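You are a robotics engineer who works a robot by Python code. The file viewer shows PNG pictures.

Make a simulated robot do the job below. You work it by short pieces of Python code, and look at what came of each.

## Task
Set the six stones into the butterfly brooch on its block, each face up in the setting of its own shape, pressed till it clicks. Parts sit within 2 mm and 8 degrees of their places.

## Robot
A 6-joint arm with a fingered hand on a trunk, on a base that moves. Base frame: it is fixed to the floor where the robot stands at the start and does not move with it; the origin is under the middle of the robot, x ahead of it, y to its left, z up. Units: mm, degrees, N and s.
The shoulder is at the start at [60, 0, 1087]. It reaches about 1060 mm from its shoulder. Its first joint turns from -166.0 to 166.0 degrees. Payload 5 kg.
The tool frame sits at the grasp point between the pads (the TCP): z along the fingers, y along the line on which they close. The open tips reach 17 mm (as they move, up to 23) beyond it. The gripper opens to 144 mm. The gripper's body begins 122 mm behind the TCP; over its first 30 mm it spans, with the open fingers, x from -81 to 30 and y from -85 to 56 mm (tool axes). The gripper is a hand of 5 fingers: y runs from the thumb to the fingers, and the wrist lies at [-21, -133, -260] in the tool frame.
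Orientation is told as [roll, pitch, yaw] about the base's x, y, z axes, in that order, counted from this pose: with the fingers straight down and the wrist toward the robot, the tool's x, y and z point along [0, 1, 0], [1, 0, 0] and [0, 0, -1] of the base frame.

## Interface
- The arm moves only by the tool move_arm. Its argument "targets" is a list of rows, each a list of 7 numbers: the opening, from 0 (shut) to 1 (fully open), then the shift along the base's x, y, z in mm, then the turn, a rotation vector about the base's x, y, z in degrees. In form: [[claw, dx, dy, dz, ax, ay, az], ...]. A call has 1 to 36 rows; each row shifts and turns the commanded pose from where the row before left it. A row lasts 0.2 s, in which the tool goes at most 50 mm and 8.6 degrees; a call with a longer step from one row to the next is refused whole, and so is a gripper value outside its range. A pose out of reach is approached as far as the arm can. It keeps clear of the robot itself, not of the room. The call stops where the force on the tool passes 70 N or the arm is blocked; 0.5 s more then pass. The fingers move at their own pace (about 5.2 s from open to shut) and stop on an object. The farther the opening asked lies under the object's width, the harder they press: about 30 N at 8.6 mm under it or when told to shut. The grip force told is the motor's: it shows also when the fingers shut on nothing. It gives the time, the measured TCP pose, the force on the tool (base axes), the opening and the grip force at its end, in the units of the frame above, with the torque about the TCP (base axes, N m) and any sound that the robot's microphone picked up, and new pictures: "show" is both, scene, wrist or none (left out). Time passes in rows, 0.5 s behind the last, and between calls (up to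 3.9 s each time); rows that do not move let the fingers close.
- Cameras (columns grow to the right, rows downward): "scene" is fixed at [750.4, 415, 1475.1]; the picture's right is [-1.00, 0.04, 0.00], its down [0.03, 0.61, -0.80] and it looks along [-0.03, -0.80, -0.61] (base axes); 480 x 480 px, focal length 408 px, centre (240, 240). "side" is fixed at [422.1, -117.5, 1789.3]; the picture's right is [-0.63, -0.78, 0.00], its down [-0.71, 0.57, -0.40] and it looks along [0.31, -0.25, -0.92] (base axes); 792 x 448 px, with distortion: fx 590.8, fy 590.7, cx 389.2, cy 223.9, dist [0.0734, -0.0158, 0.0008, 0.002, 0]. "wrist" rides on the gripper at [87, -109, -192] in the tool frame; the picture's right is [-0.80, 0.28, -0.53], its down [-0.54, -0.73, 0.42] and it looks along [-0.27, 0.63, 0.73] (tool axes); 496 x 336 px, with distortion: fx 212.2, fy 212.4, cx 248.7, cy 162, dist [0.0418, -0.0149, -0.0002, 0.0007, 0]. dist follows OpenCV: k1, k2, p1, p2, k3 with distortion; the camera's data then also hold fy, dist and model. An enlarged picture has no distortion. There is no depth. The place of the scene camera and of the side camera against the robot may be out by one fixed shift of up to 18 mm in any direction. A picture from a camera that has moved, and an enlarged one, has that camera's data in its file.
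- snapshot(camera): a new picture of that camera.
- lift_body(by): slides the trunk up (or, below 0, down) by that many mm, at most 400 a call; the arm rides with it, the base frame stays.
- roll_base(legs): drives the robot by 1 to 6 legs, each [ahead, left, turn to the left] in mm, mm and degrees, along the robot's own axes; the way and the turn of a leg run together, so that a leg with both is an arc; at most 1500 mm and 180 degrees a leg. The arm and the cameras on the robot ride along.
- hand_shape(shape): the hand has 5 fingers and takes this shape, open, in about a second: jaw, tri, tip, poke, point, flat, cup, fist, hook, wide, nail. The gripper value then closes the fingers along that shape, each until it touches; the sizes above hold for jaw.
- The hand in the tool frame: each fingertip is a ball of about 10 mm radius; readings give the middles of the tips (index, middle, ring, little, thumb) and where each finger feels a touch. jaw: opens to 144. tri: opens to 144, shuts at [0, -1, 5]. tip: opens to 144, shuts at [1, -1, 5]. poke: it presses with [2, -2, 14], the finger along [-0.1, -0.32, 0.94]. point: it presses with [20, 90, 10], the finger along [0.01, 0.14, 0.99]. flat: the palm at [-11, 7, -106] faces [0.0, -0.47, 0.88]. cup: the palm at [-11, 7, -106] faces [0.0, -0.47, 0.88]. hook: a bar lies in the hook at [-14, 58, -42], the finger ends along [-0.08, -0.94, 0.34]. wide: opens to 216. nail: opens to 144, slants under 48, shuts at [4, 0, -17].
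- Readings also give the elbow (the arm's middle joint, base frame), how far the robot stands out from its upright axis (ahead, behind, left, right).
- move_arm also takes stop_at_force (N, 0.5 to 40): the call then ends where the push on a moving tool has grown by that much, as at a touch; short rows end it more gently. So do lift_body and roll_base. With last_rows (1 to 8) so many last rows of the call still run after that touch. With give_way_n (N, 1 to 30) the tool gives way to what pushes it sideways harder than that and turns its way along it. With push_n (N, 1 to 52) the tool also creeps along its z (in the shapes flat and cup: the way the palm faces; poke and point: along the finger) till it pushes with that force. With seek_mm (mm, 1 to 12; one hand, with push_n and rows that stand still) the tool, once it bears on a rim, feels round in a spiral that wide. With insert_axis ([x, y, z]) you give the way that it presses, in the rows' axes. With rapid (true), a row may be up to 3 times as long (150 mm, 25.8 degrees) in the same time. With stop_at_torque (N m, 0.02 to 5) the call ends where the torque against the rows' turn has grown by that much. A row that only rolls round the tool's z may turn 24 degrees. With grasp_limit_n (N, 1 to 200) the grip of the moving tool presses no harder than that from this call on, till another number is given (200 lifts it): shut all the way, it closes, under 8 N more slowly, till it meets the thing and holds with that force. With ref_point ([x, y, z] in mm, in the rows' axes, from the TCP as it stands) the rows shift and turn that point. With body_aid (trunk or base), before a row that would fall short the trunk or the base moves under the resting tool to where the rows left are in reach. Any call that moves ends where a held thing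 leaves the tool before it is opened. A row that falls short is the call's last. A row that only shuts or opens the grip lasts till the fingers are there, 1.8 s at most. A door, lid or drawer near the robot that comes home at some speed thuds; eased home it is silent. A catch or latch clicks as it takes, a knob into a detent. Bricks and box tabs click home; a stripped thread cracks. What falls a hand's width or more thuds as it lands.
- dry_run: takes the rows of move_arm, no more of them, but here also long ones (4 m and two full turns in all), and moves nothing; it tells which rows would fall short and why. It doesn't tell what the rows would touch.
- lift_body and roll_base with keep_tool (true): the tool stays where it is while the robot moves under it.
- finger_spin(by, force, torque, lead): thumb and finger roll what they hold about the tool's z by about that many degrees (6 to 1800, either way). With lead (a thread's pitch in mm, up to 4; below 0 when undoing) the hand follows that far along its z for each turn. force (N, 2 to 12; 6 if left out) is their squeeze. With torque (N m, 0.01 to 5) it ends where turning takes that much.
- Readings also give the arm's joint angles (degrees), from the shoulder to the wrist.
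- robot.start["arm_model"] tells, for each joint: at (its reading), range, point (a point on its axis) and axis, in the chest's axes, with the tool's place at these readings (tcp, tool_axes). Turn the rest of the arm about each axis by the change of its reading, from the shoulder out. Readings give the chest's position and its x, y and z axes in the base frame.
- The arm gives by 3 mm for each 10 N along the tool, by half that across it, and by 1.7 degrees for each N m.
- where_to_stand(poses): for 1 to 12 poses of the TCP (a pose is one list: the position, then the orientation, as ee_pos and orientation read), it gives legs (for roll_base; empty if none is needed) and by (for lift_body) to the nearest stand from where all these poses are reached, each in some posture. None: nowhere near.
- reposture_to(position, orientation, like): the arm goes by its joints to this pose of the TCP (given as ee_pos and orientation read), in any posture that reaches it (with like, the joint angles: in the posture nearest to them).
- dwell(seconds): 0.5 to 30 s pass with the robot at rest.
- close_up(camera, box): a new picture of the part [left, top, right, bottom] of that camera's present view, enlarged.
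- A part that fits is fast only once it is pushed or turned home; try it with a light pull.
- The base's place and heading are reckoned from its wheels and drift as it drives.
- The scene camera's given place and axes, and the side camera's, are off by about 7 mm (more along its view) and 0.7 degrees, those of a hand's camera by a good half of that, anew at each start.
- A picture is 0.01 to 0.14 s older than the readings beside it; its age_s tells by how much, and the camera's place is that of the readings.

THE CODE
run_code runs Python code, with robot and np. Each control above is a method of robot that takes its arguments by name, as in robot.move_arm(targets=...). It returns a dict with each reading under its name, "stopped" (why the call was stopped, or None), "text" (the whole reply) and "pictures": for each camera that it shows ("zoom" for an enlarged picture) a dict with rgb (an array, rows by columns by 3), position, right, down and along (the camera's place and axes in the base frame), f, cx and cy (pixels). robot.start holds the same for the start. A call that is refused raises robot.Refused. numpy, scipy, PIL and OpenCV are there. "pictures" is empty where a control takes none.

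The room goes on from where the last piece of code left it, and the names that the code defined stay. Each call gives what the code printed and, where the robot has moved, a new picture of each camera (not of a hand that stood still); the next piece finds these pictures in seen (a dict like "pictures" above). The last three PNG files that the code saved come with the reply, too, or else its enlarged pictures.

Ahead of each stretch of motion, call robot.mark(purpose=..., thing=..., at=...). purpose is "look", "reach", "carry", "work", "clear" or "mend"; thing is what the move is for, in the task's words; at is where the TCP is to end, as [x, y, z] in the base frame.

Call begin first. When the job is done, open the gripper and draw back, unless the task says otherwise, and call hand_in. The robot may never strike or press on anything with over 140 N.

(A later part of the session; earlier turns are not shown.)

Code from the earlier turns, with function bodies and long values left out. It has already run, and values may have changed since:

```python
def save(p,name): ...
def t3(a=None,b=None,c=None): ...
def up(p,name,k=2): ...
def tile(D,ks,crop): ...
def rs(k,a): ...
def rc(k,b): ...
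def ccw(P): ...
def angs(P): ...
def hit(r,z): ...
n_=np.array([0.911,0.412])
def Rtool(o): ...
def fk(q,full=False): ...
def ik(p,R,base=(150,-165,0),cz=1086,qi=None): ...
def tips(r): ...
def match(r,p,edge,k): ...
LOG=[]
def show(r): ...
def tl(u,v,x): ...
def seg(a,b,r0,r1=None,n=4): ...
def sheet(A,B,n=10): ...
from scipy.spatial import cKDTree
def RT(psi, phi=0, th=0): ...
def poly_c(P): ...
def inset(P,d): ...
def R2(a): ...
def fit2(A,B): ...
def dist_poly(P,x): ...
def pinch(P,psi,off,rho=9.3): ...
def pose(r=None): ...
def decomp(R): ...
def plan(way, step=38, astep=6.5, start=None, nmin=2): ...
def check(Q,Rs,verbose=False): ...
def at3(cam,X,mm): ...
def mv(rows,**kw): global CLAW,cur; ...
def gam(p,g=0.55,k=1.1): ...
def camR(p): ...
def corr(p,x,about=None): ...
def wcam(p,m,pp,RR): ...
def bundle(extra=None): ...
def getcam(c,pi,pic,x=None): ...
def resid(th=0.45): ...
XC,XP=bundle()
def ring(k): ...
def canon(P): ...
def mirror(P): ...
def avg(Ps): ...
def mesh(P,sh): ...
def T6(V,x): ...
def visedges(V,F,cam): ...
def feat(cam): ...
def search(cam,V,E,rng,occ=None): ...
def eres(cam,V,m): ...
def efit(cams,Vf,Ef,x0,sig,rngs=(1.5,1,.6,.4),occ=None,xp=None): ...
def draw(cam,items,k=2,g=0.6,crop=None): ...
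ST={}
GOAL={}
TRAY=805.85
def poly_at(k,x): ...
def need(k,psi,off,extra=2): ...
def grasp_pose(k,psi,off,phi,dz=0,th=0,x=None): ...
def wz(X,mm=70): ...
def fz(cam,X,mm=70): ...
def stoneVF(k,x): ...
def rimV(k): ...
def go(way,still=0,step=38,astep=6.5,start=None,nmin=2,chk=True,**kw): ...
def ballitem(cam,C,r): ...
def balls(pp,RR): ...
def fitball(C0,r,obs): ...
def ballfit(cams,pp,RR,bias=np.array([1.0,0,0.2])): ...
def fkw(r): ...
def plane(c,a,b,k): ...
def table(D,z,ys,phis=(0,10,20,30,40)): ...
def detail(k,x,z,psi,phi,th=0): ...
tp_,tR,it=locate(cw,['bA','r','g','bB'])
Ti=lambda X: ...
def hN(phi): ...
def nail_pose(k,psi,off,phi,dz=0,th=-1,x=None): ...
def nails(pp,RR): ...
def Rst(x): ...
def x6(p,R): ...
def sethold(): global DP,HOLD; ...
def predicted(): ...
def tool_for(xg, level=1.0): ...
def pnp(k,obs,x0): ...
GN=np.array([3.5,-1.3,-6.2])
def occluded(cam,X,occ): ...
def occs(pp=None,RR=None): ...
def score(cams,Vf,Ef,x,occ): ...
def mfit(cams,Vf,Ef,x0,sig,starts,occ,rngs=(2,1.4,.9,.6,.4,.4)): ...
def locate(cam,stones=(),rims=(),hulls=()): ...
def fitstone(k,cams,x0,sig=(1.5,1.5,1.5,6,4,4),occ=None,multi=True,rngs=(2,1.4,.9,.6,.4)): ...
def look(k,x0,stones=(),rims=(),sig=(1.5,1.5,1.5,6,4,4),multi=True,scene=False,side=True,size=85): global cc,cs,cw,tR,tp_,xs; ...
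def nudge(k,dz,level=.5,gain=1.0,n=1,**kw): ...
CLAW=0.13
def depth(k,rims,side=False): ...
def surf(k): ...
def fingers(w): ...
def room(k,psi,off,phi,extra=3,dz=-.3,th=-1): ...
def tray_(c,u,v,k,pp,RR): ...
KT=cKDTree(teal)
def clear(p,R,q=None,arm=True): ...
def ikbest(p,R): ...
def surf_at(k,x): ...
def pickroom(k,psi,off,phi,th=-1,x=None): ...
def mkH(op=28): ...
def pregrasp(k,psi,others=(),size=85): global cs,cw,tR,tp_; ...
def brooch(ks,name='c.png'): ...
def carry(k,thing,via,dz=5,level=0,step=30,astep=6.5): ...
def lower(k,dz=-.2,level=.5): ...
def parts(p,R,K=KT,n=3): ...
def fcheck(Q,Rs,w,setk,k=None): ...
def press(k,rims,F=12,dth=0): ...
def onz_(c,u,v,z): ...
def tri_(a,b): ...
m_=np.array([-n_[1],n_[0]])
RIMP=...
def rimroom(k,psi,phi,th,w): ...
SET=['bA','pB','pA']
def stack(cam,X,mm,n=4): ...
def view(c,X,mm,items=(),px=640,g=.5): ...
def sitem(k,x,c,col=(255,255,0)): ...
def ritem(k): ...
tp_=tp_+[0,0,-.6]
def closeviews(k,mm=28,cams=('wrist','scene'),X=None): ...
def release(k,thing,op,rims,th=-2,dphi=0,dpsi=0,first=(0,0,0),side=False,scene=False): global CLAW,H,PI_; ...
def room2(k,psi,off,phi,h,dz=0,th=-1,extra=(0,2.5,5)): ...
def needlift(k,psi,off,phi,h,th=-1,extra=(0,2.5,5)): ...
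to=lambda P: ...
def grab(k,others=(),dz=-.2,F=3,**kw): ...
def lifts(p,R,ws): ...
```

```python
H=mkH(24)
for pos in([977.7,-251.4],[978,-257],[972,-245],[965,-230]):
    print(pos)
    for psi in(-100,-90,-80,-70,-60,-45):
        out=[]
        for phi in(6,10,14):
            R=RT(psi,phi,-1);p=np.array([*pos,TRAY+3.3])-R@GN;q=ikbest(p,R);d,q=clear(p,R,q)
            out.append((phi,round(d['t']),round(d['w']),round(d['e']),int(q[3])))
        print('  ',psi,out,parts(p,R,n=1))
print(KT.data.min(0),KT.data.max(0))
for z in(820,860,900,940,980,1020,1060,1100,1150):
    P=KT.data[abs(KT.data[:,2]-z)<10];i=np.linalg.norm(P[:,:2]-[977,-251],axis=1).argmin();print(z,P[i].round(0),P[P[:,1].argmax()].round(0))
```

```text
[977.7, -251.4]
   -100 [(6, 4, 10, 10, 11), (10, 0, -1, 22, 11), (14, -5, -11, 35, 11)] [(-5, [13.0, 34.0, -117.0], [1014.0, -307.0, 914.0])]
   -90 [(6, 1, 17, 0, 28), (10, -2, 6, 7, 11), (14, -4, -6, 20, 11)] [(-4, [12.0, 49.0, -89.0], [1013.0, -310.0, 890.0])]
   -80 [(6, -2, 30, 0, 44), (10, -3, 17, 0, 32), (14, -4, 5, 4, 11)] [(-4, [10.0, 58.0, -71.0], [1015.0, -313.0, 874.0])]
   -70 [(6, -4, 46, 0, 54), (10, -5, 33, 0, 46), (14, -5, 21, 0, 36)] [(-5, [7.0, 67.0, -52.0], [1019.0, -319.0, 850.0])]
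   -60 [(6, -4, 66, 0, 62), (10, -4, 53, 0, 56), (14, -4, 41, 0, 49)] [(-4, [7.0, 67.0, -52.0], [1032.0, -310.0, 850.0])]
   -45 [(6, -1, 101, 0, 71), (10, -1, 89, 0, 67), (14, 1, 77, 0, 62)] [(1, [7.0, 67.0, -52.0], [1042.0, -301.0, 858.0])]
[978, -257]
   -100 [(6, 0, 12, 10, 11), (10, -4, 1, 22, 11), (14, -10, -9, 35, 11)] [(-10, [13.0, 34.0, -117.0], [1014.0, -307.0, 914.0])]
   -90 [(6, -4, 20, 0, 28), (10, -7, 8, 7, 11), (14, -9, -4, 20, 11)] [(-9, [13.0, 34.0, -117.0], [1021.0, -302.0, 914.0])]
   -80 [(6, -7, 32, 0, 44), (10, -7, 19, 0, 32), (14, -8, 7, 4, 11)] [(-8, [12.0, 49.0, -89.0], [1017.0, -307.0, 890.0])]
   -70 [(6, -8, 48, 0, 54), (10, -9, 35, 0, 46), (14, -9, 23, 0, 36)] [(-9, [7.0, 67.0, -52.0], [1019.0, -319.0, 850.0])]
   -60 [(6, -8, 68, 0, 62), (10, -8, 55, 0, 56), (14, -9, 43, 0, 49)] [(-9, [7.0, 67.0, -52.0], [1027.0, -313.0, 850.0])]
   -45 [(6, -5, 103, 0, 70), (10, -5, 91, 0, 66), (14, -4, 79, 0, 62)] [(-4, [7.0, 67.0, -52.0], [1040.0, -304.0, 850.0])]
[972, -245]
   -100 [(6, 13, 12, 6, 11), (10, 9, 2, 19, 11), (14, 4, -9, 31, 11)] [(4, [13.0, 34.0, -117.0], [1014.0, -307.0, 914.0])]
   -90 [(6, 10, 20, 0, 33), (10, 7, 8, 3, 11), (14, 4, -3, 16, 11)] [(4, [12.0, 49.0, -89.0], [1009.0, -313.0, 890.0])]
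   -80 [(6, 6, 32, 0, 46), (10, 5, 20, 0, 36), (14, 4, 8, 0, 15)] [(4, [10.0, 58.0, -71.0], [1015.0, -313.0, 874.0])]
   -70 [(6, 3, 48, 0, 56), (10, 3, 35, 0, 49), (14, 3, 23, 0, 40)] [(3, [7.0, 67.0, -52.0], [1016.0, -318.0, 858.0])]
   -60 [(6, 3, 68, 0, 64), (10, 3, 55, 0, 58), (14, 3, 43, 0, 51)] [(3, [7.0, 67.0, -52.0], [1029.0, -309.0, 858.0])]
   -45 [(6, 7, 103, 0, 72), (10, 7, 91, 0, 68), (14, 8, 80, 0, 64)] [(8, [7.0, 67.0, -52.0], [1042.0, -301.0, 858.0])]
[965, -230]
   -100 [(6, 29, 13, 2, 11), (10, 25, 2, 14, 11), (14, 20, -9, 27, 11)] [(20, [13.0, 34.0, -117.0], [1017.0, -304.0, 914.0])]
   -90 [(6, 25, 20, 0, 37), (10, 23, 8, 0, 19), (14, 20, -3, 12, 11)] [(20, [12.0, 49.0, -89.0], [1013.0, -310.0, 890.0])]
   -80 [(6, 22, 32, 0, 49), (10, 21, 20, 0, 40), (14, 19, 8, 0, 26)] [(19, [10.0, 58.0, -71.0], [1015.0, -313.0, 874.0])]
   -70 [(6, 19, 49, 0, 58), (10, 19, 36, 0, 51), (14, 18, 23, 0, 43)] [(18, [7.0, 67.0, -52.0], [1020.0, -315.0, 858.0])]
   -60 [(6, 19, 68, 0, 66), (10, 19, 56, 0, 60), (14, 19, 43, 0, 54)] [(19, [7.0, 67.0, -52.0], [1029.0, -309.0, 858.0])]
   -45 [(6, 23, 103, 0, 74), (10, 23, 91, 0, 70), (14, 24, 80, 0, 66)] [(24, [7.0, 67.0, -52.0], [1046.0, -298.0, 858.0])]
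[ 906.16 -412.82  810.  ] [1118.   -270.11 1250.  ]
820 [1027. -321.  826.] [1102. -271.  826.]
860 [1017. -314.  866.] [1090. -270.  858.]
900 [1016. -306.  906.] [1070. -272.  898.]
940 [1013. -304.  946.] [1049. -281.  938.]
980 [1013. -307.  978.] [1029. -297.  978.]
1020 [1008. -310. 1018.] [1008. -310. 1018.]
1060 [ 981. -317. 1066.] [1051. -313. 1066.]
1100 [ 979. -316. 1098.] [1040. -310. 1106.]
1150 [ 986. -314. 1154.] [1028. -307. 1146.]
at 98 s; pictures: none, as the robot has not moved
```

```python
H=mkH(20)
for psi in(14,18,22):
    for phi in(20,24,28,32):
        for th in(-1,3): pickroom('bB',psi,2,phi,th)
for pos in([960,-205],[945,-185],[935,-165],[925,-150]):
    print(pos,np.array(pos)@n_,np.array(pos)@m_)
    for psi in(55,65,75):
        out=[]
        for phi in(20,25,30):
            R=RT(psi,phi,-1);p=np.array([*pos,TRAY+3.8])-R@GN;q=ikbest(p,R);d,q=clear(p,R,q)
            out.append((phi,'y',round(d['y']),'t',round(d['t']),'e',round(d['e']),q[3:].astype(int).tolist()))
        print('  ',psi,out)
    for psi in(-80,-70,-60):
        out=[]
        for phi in(10,14):
            R=RT(psi,phi,-1);p=np.array([*pos,TRAY+3.3])-R@GN;q=ikbest(p,R);d,q=clear(p,R,q)
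            out.append((phi,'t',round(d['t']),'w',round(d['w']),'b',round(d['b']),round(d['e']),int(q[3])))
        print('  ',psi,out)
```

```text
pick bB 14 2 20 dev 12 {} {'y': 82, 't': 11, 'w': 102, 'b': 102, 'e': 0} [  5.  47.   0.  84. -27.  11.  -6.]
pick bB 14 2 20 dev 12 {} {'y': 82, 't': 13, 'w': 105, 'b': 93, 'e': 0} [  6.  46.   0.  88. -53.   4.  25.]
pick bB 14 2 24 dev 12 {} {'y': 99, 't': 15, 'w': 102, 'b': 88, 'e': 0} [  4.  47.   0.  86. -55.  11.  20.]
pick bB 14 2 24 dev 12 {} {'y': 98, 't': 17, 'w': 104, 'b': 80, 'e': 0} [  4.  45.   0.  90. -96.   7.  64.]
pick bB 14 2 28 dev 12 {} {'y': 115, 't': 20, 'w': 101, 'b': 75, 'e': 0} [  2.  47.   0.  87. -77.  14.  39.]
pick bB 14 2 28 dev 12 {} {'y': 115, 't': 21, 'w': 104, 'b': 67, 'e': 0} [   2.   46.    0.   91. -109.   12.   73.]
pick bB 14 2 32 dev 12 {} {'y': 131, 't': 25, 'w': 101, 'b': 62, 'e': 0} [  1.  47.   0.  88. -91.  18.  50.]
pick bB 14 2 32 dev 12 {} {'y': 131, 't': 26, 'w': 103, 'b': 53, 'e': 0} [   1.   46.    0.   91. -115.   17.   75.]
pick bB 18 2 20 dev 5 {} {'y': 73, 't': 12, 'w': 103, 'b': 104, 'e': 0} [  6.  47.   0.  85.  -7.   9. -29.]
pick bB 18 2 20 dev 5 {} {'y': 72, 't': 13, 'w': 106, 'b': 95, 'e': 0} [  7.  46.   0.  88.  29.   2. -61.]
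pick bB 18 2 24 dev 5 {} {'y': 90, 't': 16, 'w': 102, 'b': 90, 'e': 0} [  4.  46.   0.  86. -41.   8.   5.]
pick bB 18 2 24 dev 5 {} {'y': 88, 't': 17, 'w': 105, 'b': 82, 'e': 0} [   5.   45.    0.   90. -110.    3.   77.]
pick bB 18 2 28 dev 5 {} {'y': 106, 't': 21, 'w': 102, 'b': 76, 'e': 0} [  3.  46.   0.  88. -76.  10.  37.]
pick bB 18 2 28 dev 5 {} {'y': 105, 't': 22, 'w': 105, 'b': 68, 'e': 0} [   4.   45.    0.   91. -122.    9.   85.]
pick bB 18 2 32 dev 5 {} {'y': 121, 't': 26, 'w': 102, 'b': 63, 'e': 0} [  2.  46.   0.  89. -96.  13.  54.]
pick bB 18 2 32 dev 5 {} {'y': 121, 't': 27, 'w': 105, 'b': 55, 'e': 0} [   2.   45.    0.   92. -126.   14.   85.]
pick bB 22 2 20 dev 9 {} {'y': 64, 't': 13, 'w': 104, 'b': 106, 'e': 0} [  7.  47.   0.  85.  15.  10. -55.]
pick bB 22 2 20 dev 9 {} {'y': 62, 't': 14, 'w': 107, 'b': 98, 'e': 0} [   8.   46.    0.   88.   64.    6. -101.]
pick bB 22 2 24 dev 9 {} {'y': 80, 't': 18, 'w': 104, 'b': 92, 'e': 0} [  5.  46.   0.  87. -12.   6. -27.]
pick bB 22 2 24 dev 9 {} {'y': 78, 't': 18, 'w': 107, 'b': 84, 'e': 0} [   6.   45.    0.   90.  136.    2. -172.]
pick bB 22 2 28 dev 9 {} {'y': 96, 't': 22, 'w': 104, 'b': 78, 'e': 0} [  4.  46.   0.  88. -71.   5.  30.]
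pick bB 22 2 28 dev 9 {} {'y': 95, 't': 23, 'w': 106, 'b': 70, 'e': 0} [   5.   45.    0.   92. -149.    6.  109.]
pick bB 22 2 32 dev 9 {} {'y': 112, 't': 28, 'w': 104, 'b': 64, 'e': 0} [   3.   46.    0.   90. -104.    9.   60.]
pick bB 22 2 32 dev 9 {} {'y': 111, 't': 28, 'w': 106, 'b': 56, 'e': 0} [   3.   45.    0.   93. -143.   11.   99.]
[960, -205] 790.1 -582.275
   55 [(20, 'y', 32, 't', 75, 'e', 0, [83, 50, 33, -128]), (25, 'y', 45, 't', 81, 'e', 0, [88, 62, 28, -139]), (30, 'y', 61, 't', 87, 'e', 0, [92, 78, 23, -155])]
   65 [(20, 'y', 11, 't', 64, 'e', 0, [78, 44, 44, -136]), (25, 'y', 23, 't', 78, 'e', 0, [84, 54, 38, -146]), (30, 'y', 34, 't', 88, 'e', 0, [88, 66, 33, -158])]
   75 [(20, 'y', -4, 't', 43, 'e', 0, [72, 38, 54, -144]), (25, 'y', 1, 't', 65, 'e', 0, [78, 46, 48, -152]), (30, 'y', 9, 't', 80, 'e', 0, [84, 56, 44, -162])]
   -80 [(10, 't', 45, 'w', 14, 'b', 102, 0, 41), (14, 't', 43, 'w', 2, 'b', 104, 0, 28)]
   -70 [(10, 't', 43, 'w', 30, 'b', 99, 0, 52), (14, 't', 43, 'w', 18, 'b', 99, 0, 44)]
   -60 [(10, 't', 43, 'w', 50, 'b', 96, 0, 61), (14, 't', 43, 'w', 38, 'b', 96, 0, 55)]
[945, -185] 784.675 -557.875
   55 [(20, 'y', 50, 't', 100, 'e', 0, [87, 54, 31, -130]), (25, 'y', 65, 't', 106, 'e', 0, [92, 67, 26, -142]), (30, 'y', 82, 't', 112, 'e', 0, [96, 84, 22, -160])]
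   65 [(20, 'y', 31, 't', 85, 'e', 0, [83, 47, 41, -138]), (25, 'y', 41, 't', 103, 'e', 0, [88, 58, 36, -148]), (30, 'y', 55, 't', 113, 'e', 0, [93, 71, 32, -161])]
   75 [(20, 'y', 13, 't', 63, 'e', 0, [78, 41, 51, -145]), (25, 'y', 21, 't', 85, 'e', 0, [83, 49, 46, -153]), (30, 'y', 29, 't', 105, 'e', 0, [88, 60, 42, -164])]
   -80 [(10, 't', 69, 'w', 19, 'b', 79, 0, 48), (14, 't', 68, 'w', 7, 'b', 80, 0, 38)]
   -70 [(10, 't', 67, 'w', 35, 'b', 75, 0, 57), (14, 't', 67, 'w', 23, 'b', 75, 0, 50)]
   -60 [(10, 't', 67, 'w', 55, 'b', 73, 0, 65), (14, 't', 68, 'w', 43, 'b', 72, 0, 59)]
[935, -165] 783.8050000000001 -535.535
   55 [(20, 'y', 70, 't', 122, 'e', 0, [90, 57, 29, -131]), (25, 'y', 86, 't', 128, 'e', 0, [95, 71, 24, -144]), (30, 'y', 103, 't', 134, 'e', 0, [98, 90, 20, -164])]
   65 [(20, 'y', 50, 't', 103, 'e', 0, [86, 50, 39, -138]), (25, 'y', 61, 't', 125, 'e', 0, [91, 61, 34, -149]), (30, 'y', 76, 't', 135, 'e', 0, [96, 75, 30, -163])]
   75 [(20, 'y', 32, 't', 80, 'e', 0, [81, 43, 49, -145]), (25, 'y', 40, 't', 101, 'e', 0, [87, 52, 44, -154]), (30, 'y', 49, 't', 123, 'e', 0, [91, 63, 40, -165])]
   -80 [(10, 't', 90, 'w', 20, 'b', 56, 0, 51), (14, 't', 89, 'w', 8, 'b', 57, 0, 42)]
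   -70 [(10, 't', 89, 'w', 36, 'b', 54, 0, 60), (14, 't', 88, 'w', 24, 'b', 54, 0, 53)]
   -60 [(10, 't', 89, 'w', 56, 'b', 52, 0, 67), (14, 't', 89, 'w', 44, 'b', 51, 0, 62)]
[925, -150] 780.8750000000001 -517.75
   55 [(20, 'y', 85, 't', 140, 'e', 0, [93, 60, 27, -132]), (25, 'y', 102, 't', 146, 'e', 0, [97, 75, 22, -147]), (30, 'y', 120, 't', 152, 'e', 0, [101, 95, 19, -168])]
   65 [(20, 'y', 64, 't', 118, 'e', 0, [89, 53, 37, -139]), (25, 'y', 77, 't', 140, 'e', 0, [94, 64, 32, -150]), (30, 'y', 93, 't', 153, 'e', 0, [98, 79, 29, -165])]
   75 [(20, 'y', 47, 't', 95, 'e', 0, [85, 45, 47, -146]), (25, 'y', 54, 't', 117, 'e', 0, [90, 55, 42, -155]), (30, 'y', 66, 't', 138, 'e', 0, [94, 66, 39, -167])]
   -80 [(10, 't', 108, 'w', 23, 'b', 38, 0, 54), (14, 't', 107, 'w', 11, 'b', 39, 0, 46)]
   -70 [(10, 't', 106, 'w', 39, 'b', 36, 0, 62), (14, 't', 106, 'w', 27, 'b', 36, 0, 56)]
   -60 [(10, 't', 106, 'w', 59, 'b', 35, 0, 70), (14, 't', 107, 'w', 47, 'b', 34, 0, 64)]
at 98 s; pictures: none, as the robot has not moved
```

```python
c2=fz('scene',np.array([945,-225,810.]),220)
its=[]
for nn,col in((752,(255,255,0)),):
    V=np.array([[*(n_*nn+m_*m),814] for m in(-700,-490)]);its.append((V,[(0,1)],col))
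its.append(sitem('bB',ST['bB'],c2))
save(draw(c2,its,2.5),'a.png')
cw3=wcam(wz(np.array([955,-250,810.]),130),XC[12:18],tp_,tR)
save(draw(cw3,[its[0],sitem('bB',ST['bB'],cw3)],2.5),'b.png')
```

```text
at 98 s; pictures: a.png, b.png
```

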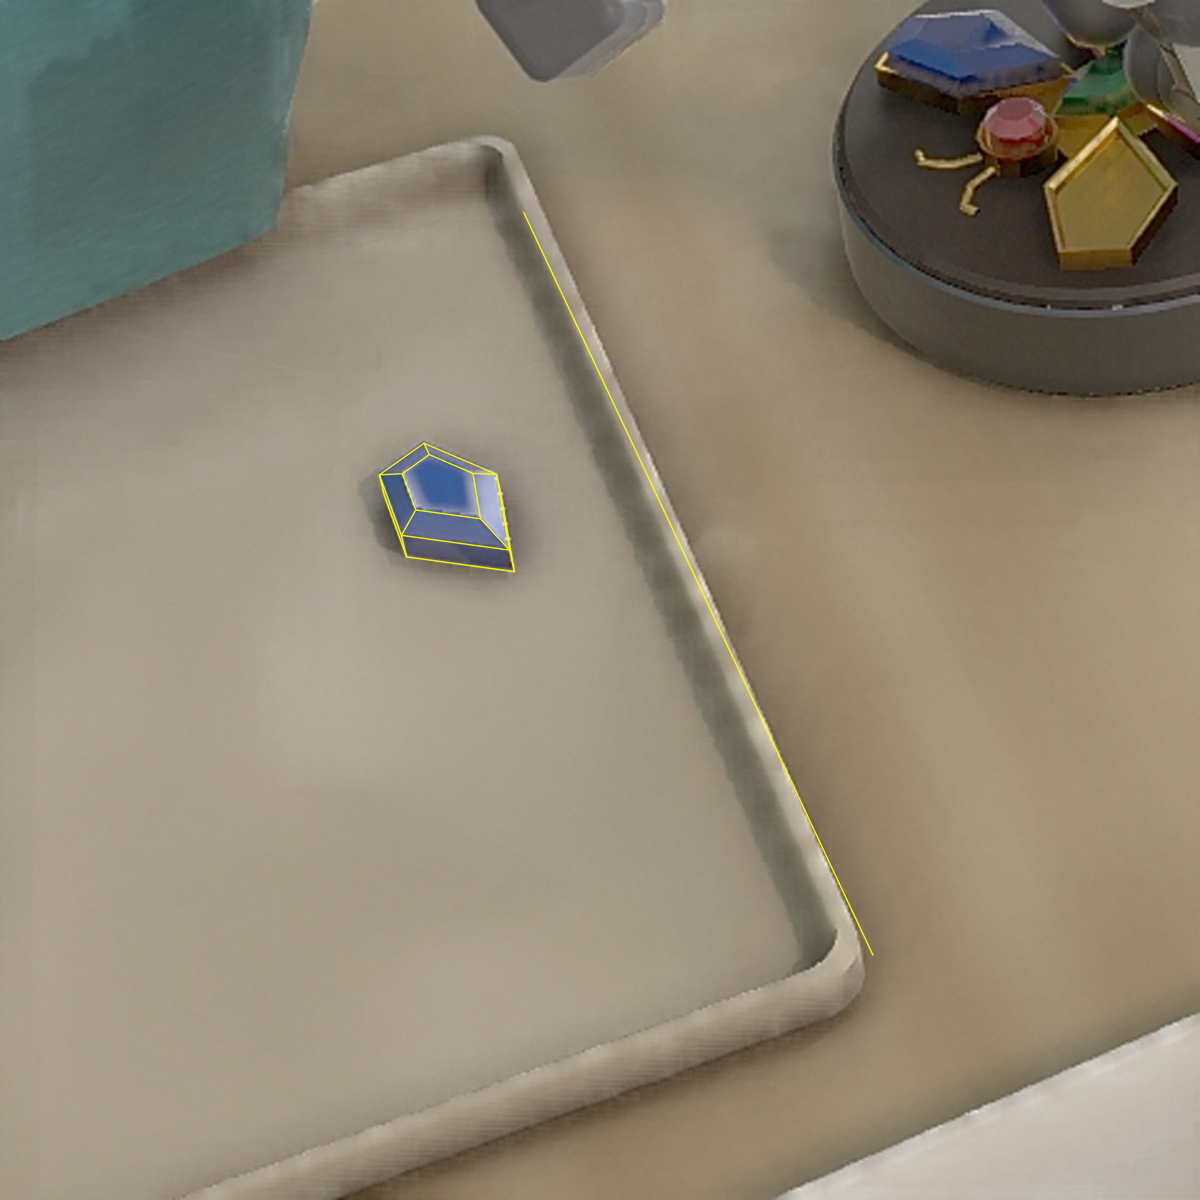

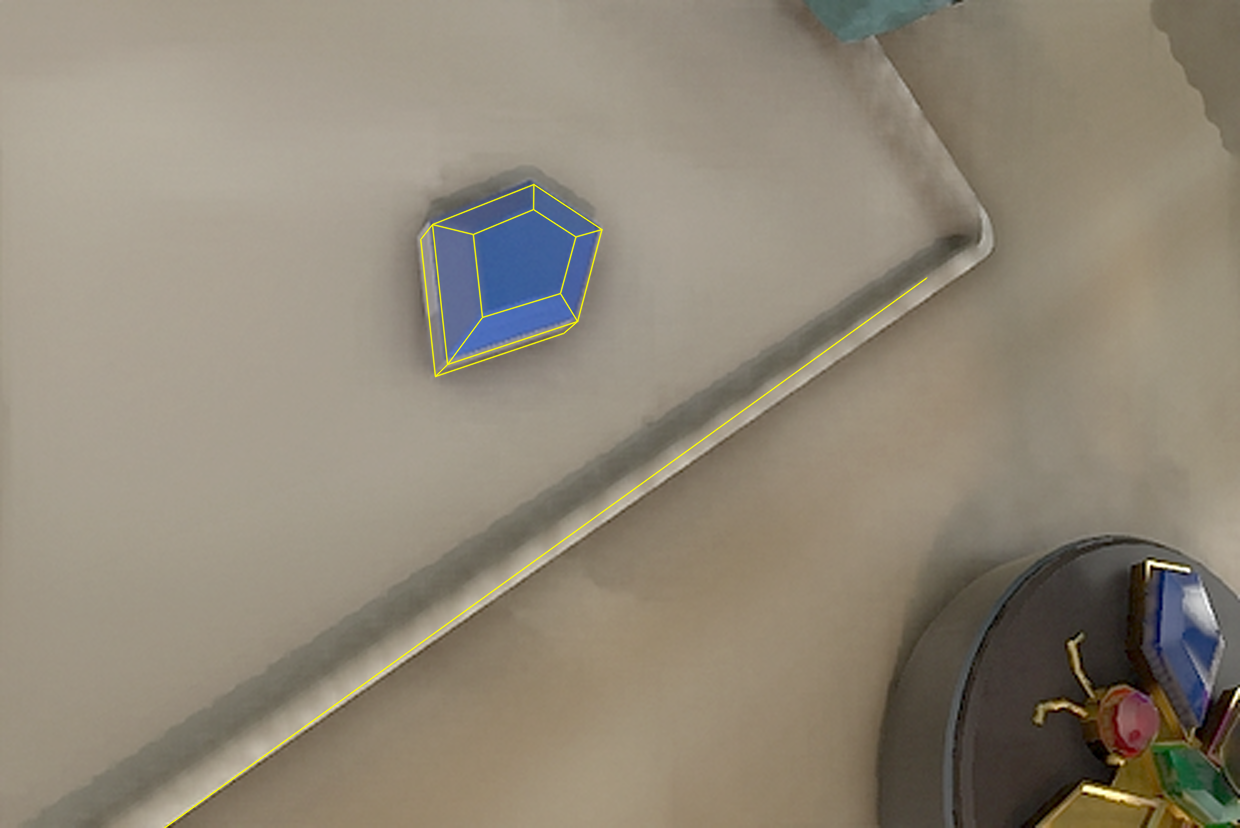

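```python
for r_ in LOG:
    if r_.get('touch') and r_['gripper_force']>1: print(r_['clock'],r_['gripper_width'],r_['orientation'],r_['touch'][0],r_['touch'][4],r_['ee_pos'][2])
RIMP=np.vstack([RIMP,[[*(n_*(750.7+(m+700)*4.8/210)+m_*m),811.8] for m in np.arange(-720,-488,.5)]]);KR=cKDTree(RIMP)
def corner_h(R,op): return -(R@(np.array([9.6,4.6+op/2,-4.7])-GN))[2]-.6
H=mkH(19)
for psi in(16,20,24):
  for phi in(22,26):
    for th in(-1,-3,-5):
        R=RT(psi,phi,th);h=corner_h(R,19)+.2
        dev,w,com,out=pinch(poly_at('bB',ST['bB']),psi,2.5,rho=6.5);c=(out[0][0]+out[1][0])/2
        p=np.array([*c,TRAY+h])-R@GN;S=fingers(28);X=S[:,:3]@R.T+p;d=KR.query(X)[0]-S[:,3]-2.2
        q=ikbest(p,R);dd,q=clear(p,R,q)
        print(psi,phi,th,'h %.1f dev %.0f w %.1f rim %.1f'%(h,dev,w,d.min()),S[d.argmin(),:3].round(0),'t',round(dd['t']),q[4:].round(0),parts(p,R,n=1)[0][1])
```

```text
13.8 22.6 [-19.9, -0.2, -38.3] [3.2, 13.5, 11.3] [2.8, -16.7, 12.5] 823.9
21.9 27.0 [-19.9, 0.8, -38.9] [1.3, 16.2, -8.0] [-0.5, -18.1, -6.4] 801.6
22.8 26.2 [-19.9, 0.8, -38.9] [-1.3, 16.1, -7.4] [-0.1, -17.9, -7.4] 813.5
33.4 10.4 [-16.9, 0.5, -77.1] [1.2, 7.1, -8.4] [0.9, -11.9, -6.4] 831.7
34.3 10.2 [-14.0, 2.7, -85.9] [0.1, 8.1, -6.9] [-2.6, -11.0, -5.7] 831.8
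35.0 10.3 [-12.2, 2.6, -82.9] [1.0, 8.1, -7.2] [-2.4, -11.5, -6.2] 830.6
44.3 9.5 [-24.2, 1.6, -57.3] [0.2, 6.6, -7.3] [0.0, -10.2, -6.6] 802.9
46.7 9.4 [-24.6, 1.8, -67.2] [-0.7, 7.4, -6.7] [-0.9, -9.6, -5.4] 837.7
47.5 9.5 [-24.4, 1.5, -67.7] [3.8, 8.2, -6.3] [-0.9, -10.1, -5.9] 832.2
58.0 8.7 [-38.8, 1.5, 2.0] [4.8, 8.4, -6.8] [1.6, -8.4, -6.9] 806.4
61.7 8.4 [-38.0, 0.3, -47.8] [2.9, 6.9, -7.9] [2.4, -10.7, -6.2] 842.1
62.6 8.5 [-37.6, 3.8, -45.1] [6.0, 8.1, -6.7] [3.4, -10.7, -6.6] 834.9
72.1 2.4 [-6.0, 1.4, -36.7] [2.2, 3.6, -6.1] [2.2, -7.1, -6.5] 803.7
75.4 2.4 [-5.6, 1.7, -33.5] [2.1, 5.3, -6.2] [1.9, -7.1, -7.3] 835.6
76.4 2.6 [-5.6, 1.2, -33.0] [1.8, 4.2, -5.7] [2.0, -7.0, -6.8] 829.6
87.3 3.6 [-19.3, 1.2, 39.9] [-0.6, 4.7, -6.8] [-1.2, -4.9, -7.8] 803.3
88.2 3.6 [-19.3, 1.2, 39.9] [-1.0, 5.4, -6.5] [-0.7, -5.2, -8.1] 809.4
93.1 3.5 [-19.4, 2.3, -62.4] [-0.7, 5.4, -7.4] [-1.7, -5.0, -6.8] 838.7
94.0 3.5 [-16.8, 2.8, -59.2] [-1.3, 4.8, -7.5] [-1.8, -5.5, -6.6] 831.3
16 22 -1 h 3.5 dev 9 w 19.4 rim -0.7 [  2. -33. -21.] t 14 [-33.   9.  -1.] [-61.0, 25.0, -59.0]
16 22 -3 h 4.1 dev 9 w 19.4 rim 1.0 [  2. -33. -21.] t 14 [-29.  13.  -8.] [-61.0, 25.0, -59.0]
16 22 -5 h 4.6 dev 9 w 19.4 rim 2.7 [  2. -33. -21.] t 13 [-27.  17. -12.] [-61.0, 25.0, -59.0]
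16 26 -1 h 3.9 dev 9 w 19.4 rim -0.6 [  2. -33. -21.] t 18 [-65.  10.  28.] [-61.0, 25.0, -59.0]
16 26 -3 h 4.4 dev 9 w 19.4 rim 1.0 [  2. -33. -21.] t 18 [-52.  13.  14.] [-61.0, 25.0, -59.0]
16 26 -5 h 4.9 dev 9 w 19.4 rim 2.7 [  2. -33. -21.] t 17 [-45.  16.   4.] [-61.0, 25.0, -59.0]
20 22 -1 h 3.5 dev 6 w 19.3 rim -0.9 [  2. -33. -21.] t 15 [ -9.   8. -28.] [-61.0, 25.0, -59.0]
20 22 -3 h 4.1 dev 6 w 19.3 rim 0.8 [  2. -33. -21.] t 15 [-13.  11. -27.] [-61.0, 25.0, -59.0]
20 22 -5 h 4.6 dev 6 w 19.3 rim 2.5 [  2. -30. -20.] t 15 [-15.  15. -27.] [-61.0, 25.0, -59.0]
20 26 -1 h 3.9 dev 6 w 19.3 rim -0.8 [  2. -33. -21.] t 20 [-53.   7.  15.] [-61.0, 25.0, -59.0]
20 26 -3 h 4.4 dev 6 w 19.3 rim 0.8 [  2. -33. -21.] t 19 [-41.  10.   1.] [-61.0, 25.0, -59.0]
20 26 -5 h 4.9 dev 6 w 19.3 rim 2.5 [  2. -30. -20.] t 19 [-36.  13.  -7.] [-61.0, 25.0, -59.0]
24 22 -1 h 3.5 dev 12 w 19.5 rim -1.0 [  2. -33. -21.] t 17 [ 18.   8. -59.] [-61.0, 25.0, -59.0]
24 22 -3 h 4.1 dev 12 w 19.5 rim 0.7 [  2. -33. -21.] t 17 [  5.  11. -49.] [-61.0, 25.0, -59.0]
24 22 -5 h 4.6 dev 12 w 19.5 rim 2.3 [  2. -30. -20.] t 16 [ -2.  15. -43.] [-61.0, 25.0, -59.0]
24 26 -1 h 3.9 dev 12 w 19.5 rim -1.0 [  2. -33. -21.] t 21 [-19.   4. -22.] [-61.0, 25.0, -59.0]
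24 26 -3 h 4.4 dev 12 w 19.5 rim 0.7 [  2. -33. -21.] t 21 [-20.   7. -23.] [-61.0, 25.0, -59.0]
24 26 -5 h 4.9 dev 12 w 19.5 rim 2.3 [  2. -30. -20.] t 21 [-21.  11. -24.] [-61.0, 25.0, -59.0]
at 98 s; pictures: none, as the robot has not moved
```

```python
psi,phi,th=20,23,-3.5
gp=nail_pose('bB',psi,2.5,phi,dz=4.0-hN(phi),th=th);print(gp)
a0=decomp(tR);op=.135
way=[[*(tp_+[4,8,13]),a0[0]+1,a0[1],a0[2],CLAW],[893,-268,858,-22,16,-3.5,op],[*(gp+[-10,10,30]),psi-4,phi-2,th,op],[*(gp+[0,0,5.5]),psi,phi,th,op]]
rows,Q,Rs=plan(way,start=(tp_,tR),step=34,astep=7);check(Q,Rs,True);fcheck(Q[1:],Rs[1:],28,SET)
S=fingers(28);print([round(float((KR.query(S[:,:3]@R.T+q[:3])[0]-S[:,3]-2.2).min()),1) for q,R in zip(Q,Rs)][-8:])
print(robot.dry_run(targets=rows)['text'])
```

```text
pinch dev 5.6 width 19.3 com 2.1
[ 979.29 -253.89  805.35]
[ 840. -337.  838.] {'y': 17, 't': 60, 'w': 183, 'b': 163, 'e': 0} [  3.  43.   0.  86. -67.  66.  59.]
[ 841. -333.  845.] {'y': 18, 't': 57, 'w': 181, 'b': 162, 'e': 0} [  3.  42.   0.  86. -66.  66.  59.]
[ 843. -329.  851.] {'y': 21, 't': 53, 'w': 178, 'b': 160, 'e': 0} [  2.  42.   0.  85. -66.  66.  58.]
[ 847. -323.  853.] {'y': 27, 't': 49, 'w': 176, 'b': 156, 'e': 0} [  2.  41.   0.  86. -66.  66.  57.]
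[ 852. -315.  854.] {'y': 35, 't': 46, 'w': 177, 'b': 152, 'e': 0} [  1.  41.   0.  86. -66.  63.  57.]
[ 858. -306.  856.] {'y': 45, 't': 45, 'w': 181, 'b': 147, 'e': 0} [  1.  40.   0.  88. -65.  59.  56.]
[ 865. -295.  857.] {'y': 58, 't': 44, 'w': 188, 'b': 143, 'e': 0} [  1.  38.   0.  90. -65.  54.  55.]
[ 874. -285.  857.] {'y': 70, 't': 41, 'w': 197, 'b': 140, 'e': 0} [  1.  37.   0.  92. -63.  48.  52.]
[ 883. -275.  858.] {'y': 80, 't': 39, 'w': 201, 'b': 138, 'e': 0} [  1.  36.   0.  93. -61.  42.  49.]
[ 893. -268.  858.] {'y': 87, 't': 43, 'w': 190, 'b': 140, 'e': 0} [  1.  36.   0.  93. -59.  37.  44.]
[ 904. -262.  857.] {'y': 93, 't': 41, 'w': 178, 'b': 142, 'e': 0} [  2.  36.   0.  93. -56.  33.  38.]
[ 916. -257.  856.] {'y': 98, 't': 34, 'w': 161, 'b': 144, 'e': 0} [  2.  37.   0.  92. -52.  29.  31.]
[ 929. -253.  853.] {'y': 104, 't': 29, 'w': 146, 'b': 146, 'e': 0} [  2.  38.   0.  91. -47.  25.  22.]
[ 942. -249.  849.] {'y': 102, 't': 27, 'w': 132, 'b': 148, 'e': 0} [  3.  39.   0.  89. -41.  22.  12.]
[ 953. -246.  845.] {'y': 99, 't': 24, 'w': 120, 'b': 143, 'e': 0} [  3.  41.   0.  88. -35.  19.   2.]
[ 962. -244.  840.] {'y': 95, 't': 23, 'w': 112, 'b': 137, 'e': 0} [  4.  42.   0.  86. -29.  17.  -7.]
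[ 969. -244.  836.] {'y': 93, 't': 22, 'w': 106, 'b': 131, 'e': 0} [  4.  43.   0.  85. -24.  16. -14.]
[ 974. -246.  828.] {'y': 90, 't': 20, 'w': 103, 'b': 123, 'e': 0} [  4.  44.   0.  85. -21.  15. -18.]
[ 977. -250.  819.] {'y': 86, 't': 17, 'w': 102, 'b': 113, 'e': 0} [  5.  45.   0.  84. -19.  13. -21.]
[ 979. -254.  811.] {'y': 83, 't': 15, 'w': 102, 'b': 105, 'e': 0} [  5.  46.   0.  84. -19.  12. -22.]
{'y': 17.1, 't': 14.9, 'w': 101.8, 'b': 104.8, 'e': 0.0} 19 rows
{'bA': 11.2, 'pB': 11.8, 'pA': 8.9, 'r': 15.5, 'g': 7.7, 'bB_tray': 5.1}
[41.8, 40.2, 34.3, 29.6, 25.7, 19.3, 11.0, 5.6]
every row is in reach
fingertips at the last pose, as now bent (base frame): [[989.0, -238.0, 820.0], [974.0, -241.0, 875.0], [975.0, -256.0, 895.0], [978.0, -267.0, 910.0], [961.0, -249.0, 824.0]]
at 98 s; pictures: scene, wrist, side
```

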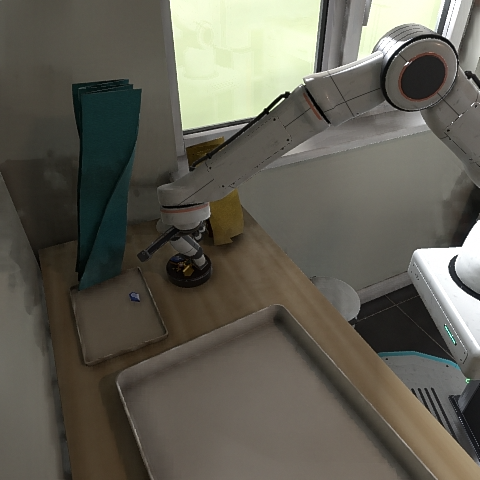

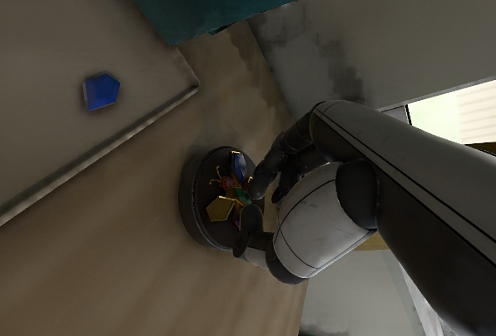

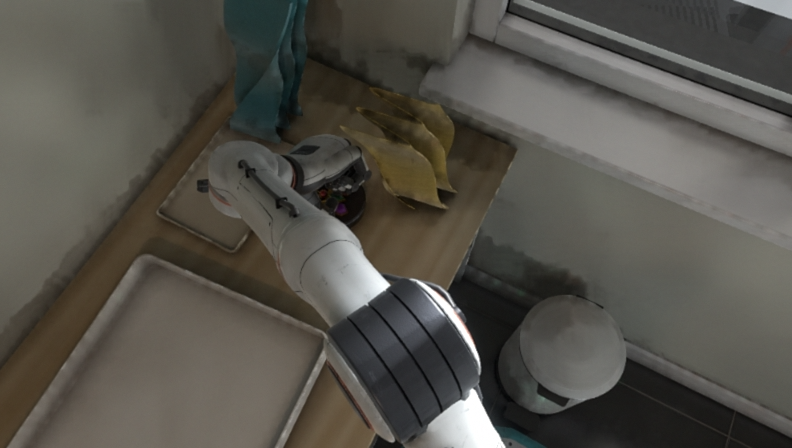

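```python
for i,r_ in enumerate(rows): r_[0]=CLAW if i<4 else op
robot.mark(purpose='reach',thing='second blue stone',at=list(gp))
mv(rows)
pregrasp('bB',psi,(),85)
up(gam(fz('scene',np.array([990,-280,850.]),220)),'c.png',2)
```

```text
{'stopped': None, 'clock': 102.5, 'ee_pos': [979.3, -252.7, 808.3], 'orientation': [-23.1, 3.9, 20.2], 'wrist_force': [-0.4, 0.2, 0.7], 'moment': [0.0, -0.02, 0.0], 'gripper_width': 19.3, 'gripper_force': 0.0}
{'fingertips': [[4.1, 19.7, -15.9], [-12.0, -5.4, -67.0], [-35.0, -9.9, -79.9], [-52.1, -11.9, -88.3], [3.5, -21.0, -16.9]], 'joint angles': [4.6, 46.7, 0.0, 83.6, -19.3, 12.4, -21.6], 'elbow': [502.2, -189.7, 1299.4], "joints allow a turn about the tool's z of": [0.0, 0.0], 'robot x, y, heading': [161.9, -166.0, -0.2], 'chest position': [161.7, -165.4, 1086.6]}
tool correction [-0.1  -0.13  1.11 -0.01 -0.01  0.  ] (0.019, [120]) 65
true [ 979.2  -252.83  809.41] [20.2  23.11 -3.9 ] to go [ 0.09 -1.07 -4.06] along/lateral [-0.28 -1.03]
at 102 s; pictures: scene, wrist, side, a.png, b.png, c.png
```

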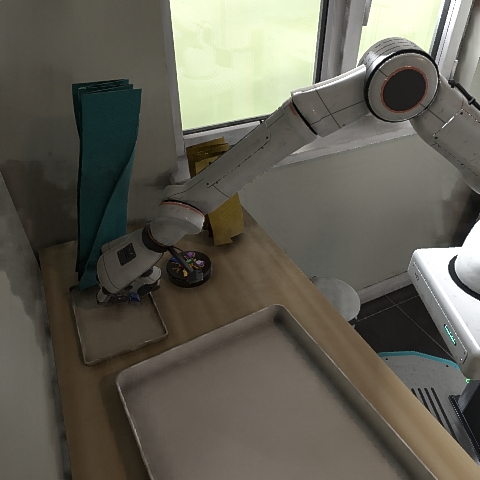

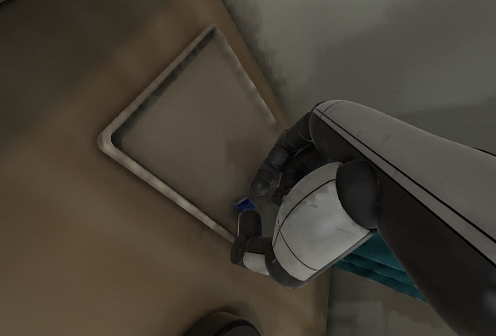

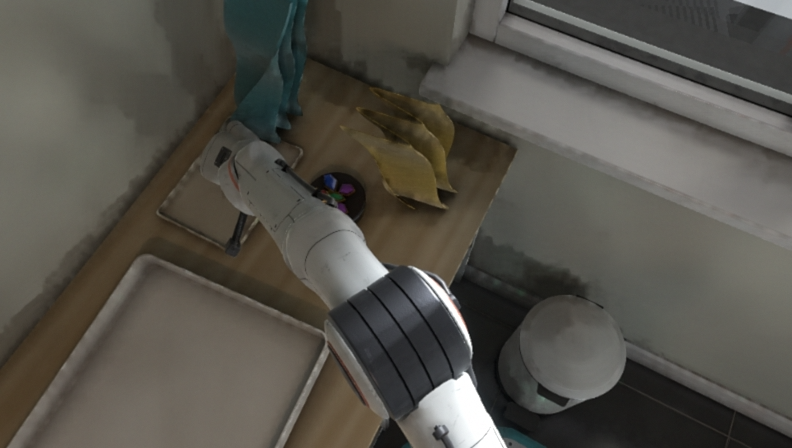

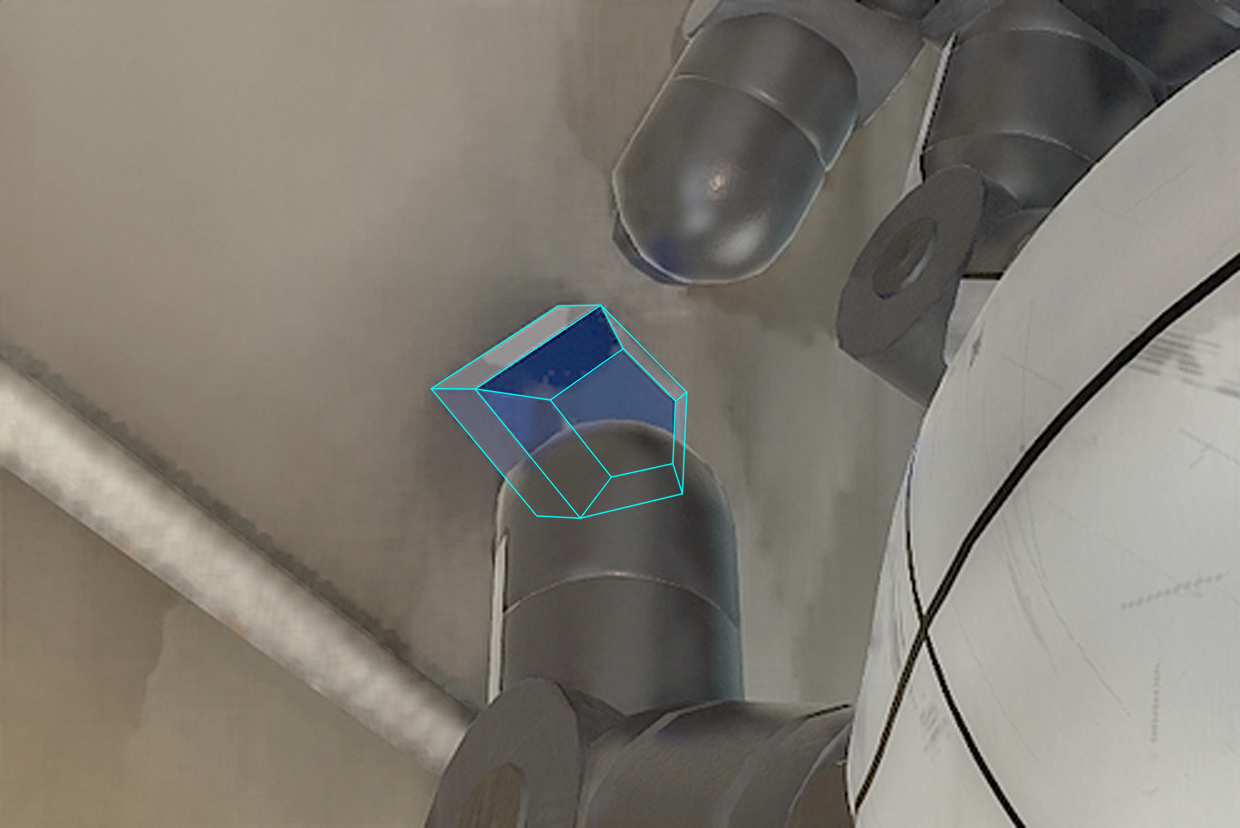

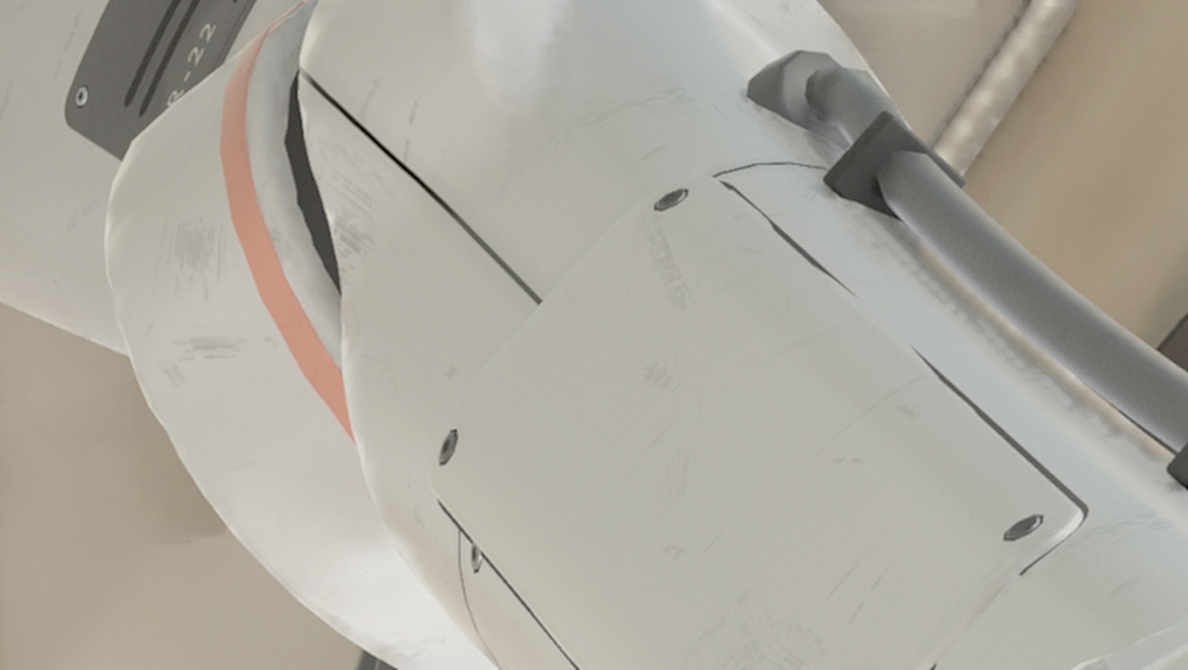

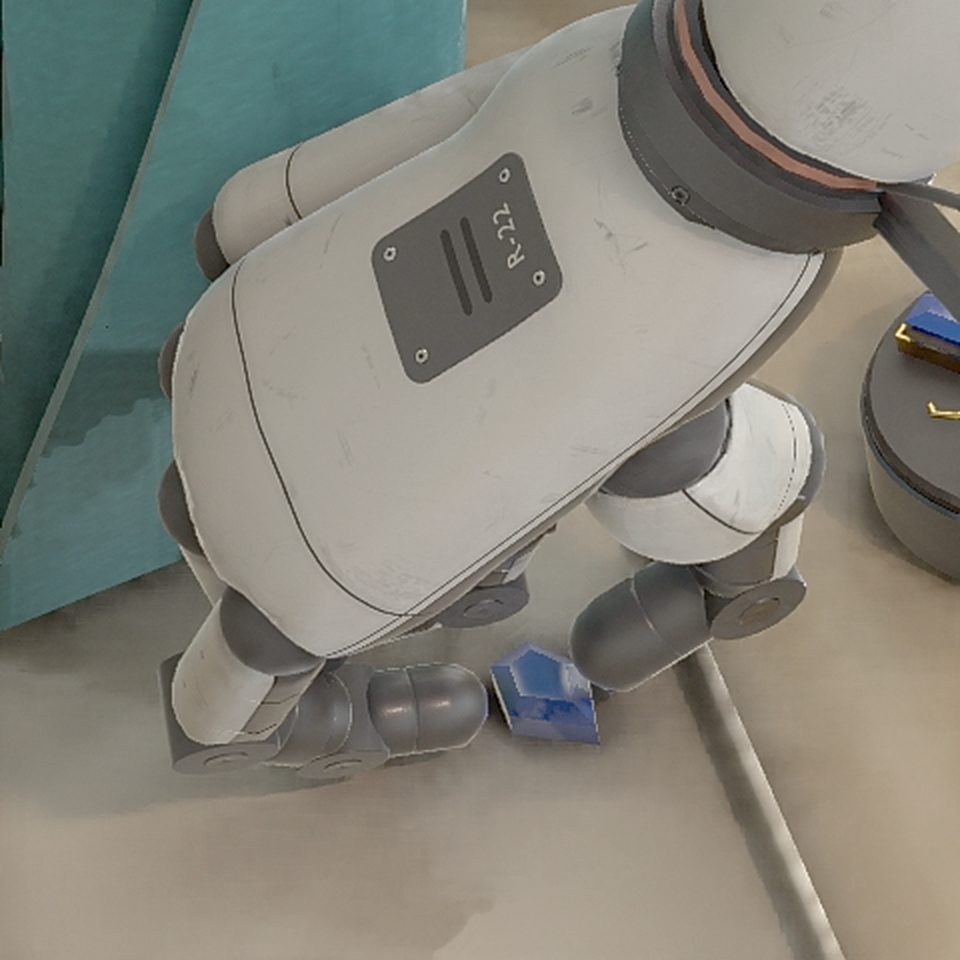

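```python
gp[:2]=tp_[:2]+R2(20)@[-.25,0]
grab('bB',(),dz=0,F=3,side=False,scene=True)
```

```text
{'stopped': None, 'clock': 104.3, 'ee_pos': [978.6, -254.0, 804.0], 'orientation': [-23.1, 3.8, 20.1], 'wrist_force': [0.2, 0.1, 2.1], 'moment': [-0.01, -0.02, 0.02], 'gripper_width': 11.5, 'gripper_force': 3.0}
{'mean force': [0.26, 0.01, 1.11], 'fingertips': [[4.1, 15.9, -15.2], [-12.7, -4.8, -75.3], [-35.1, -9.1, -85.2], [-52.3, -10.3, -94.3], [3.3, -19.1, -18.1]], 'touch': [[0.0, 9.2, -7.2], None, None, None, [2.9, -10.7, -6.5]], 'joint angles': [4.7, 46.9, 0.0, 83.8, -19.7, 11.9, -20.9], 'elbow': [503.6, -187.3, 1298.4], "joints allow a turn about the tool's z of": [0.0, 0.0], 'robot x, y, heading': [161.9, -166.0, -0.2], 'chest position': [161.6, -165.3, 1086.6]}
bB pose [ 978.13 -253.05  804.52  132.88    0.5    -1.37] (0.037, [106, 143]) 96
tool [ 978.1 -254.4  804.8] [20.1 23.1 -3.8] stone in tool [ 1.25  0.51 -0.26]
at 104 s; pictures: scene, wrist, side, a.png, b.png
```

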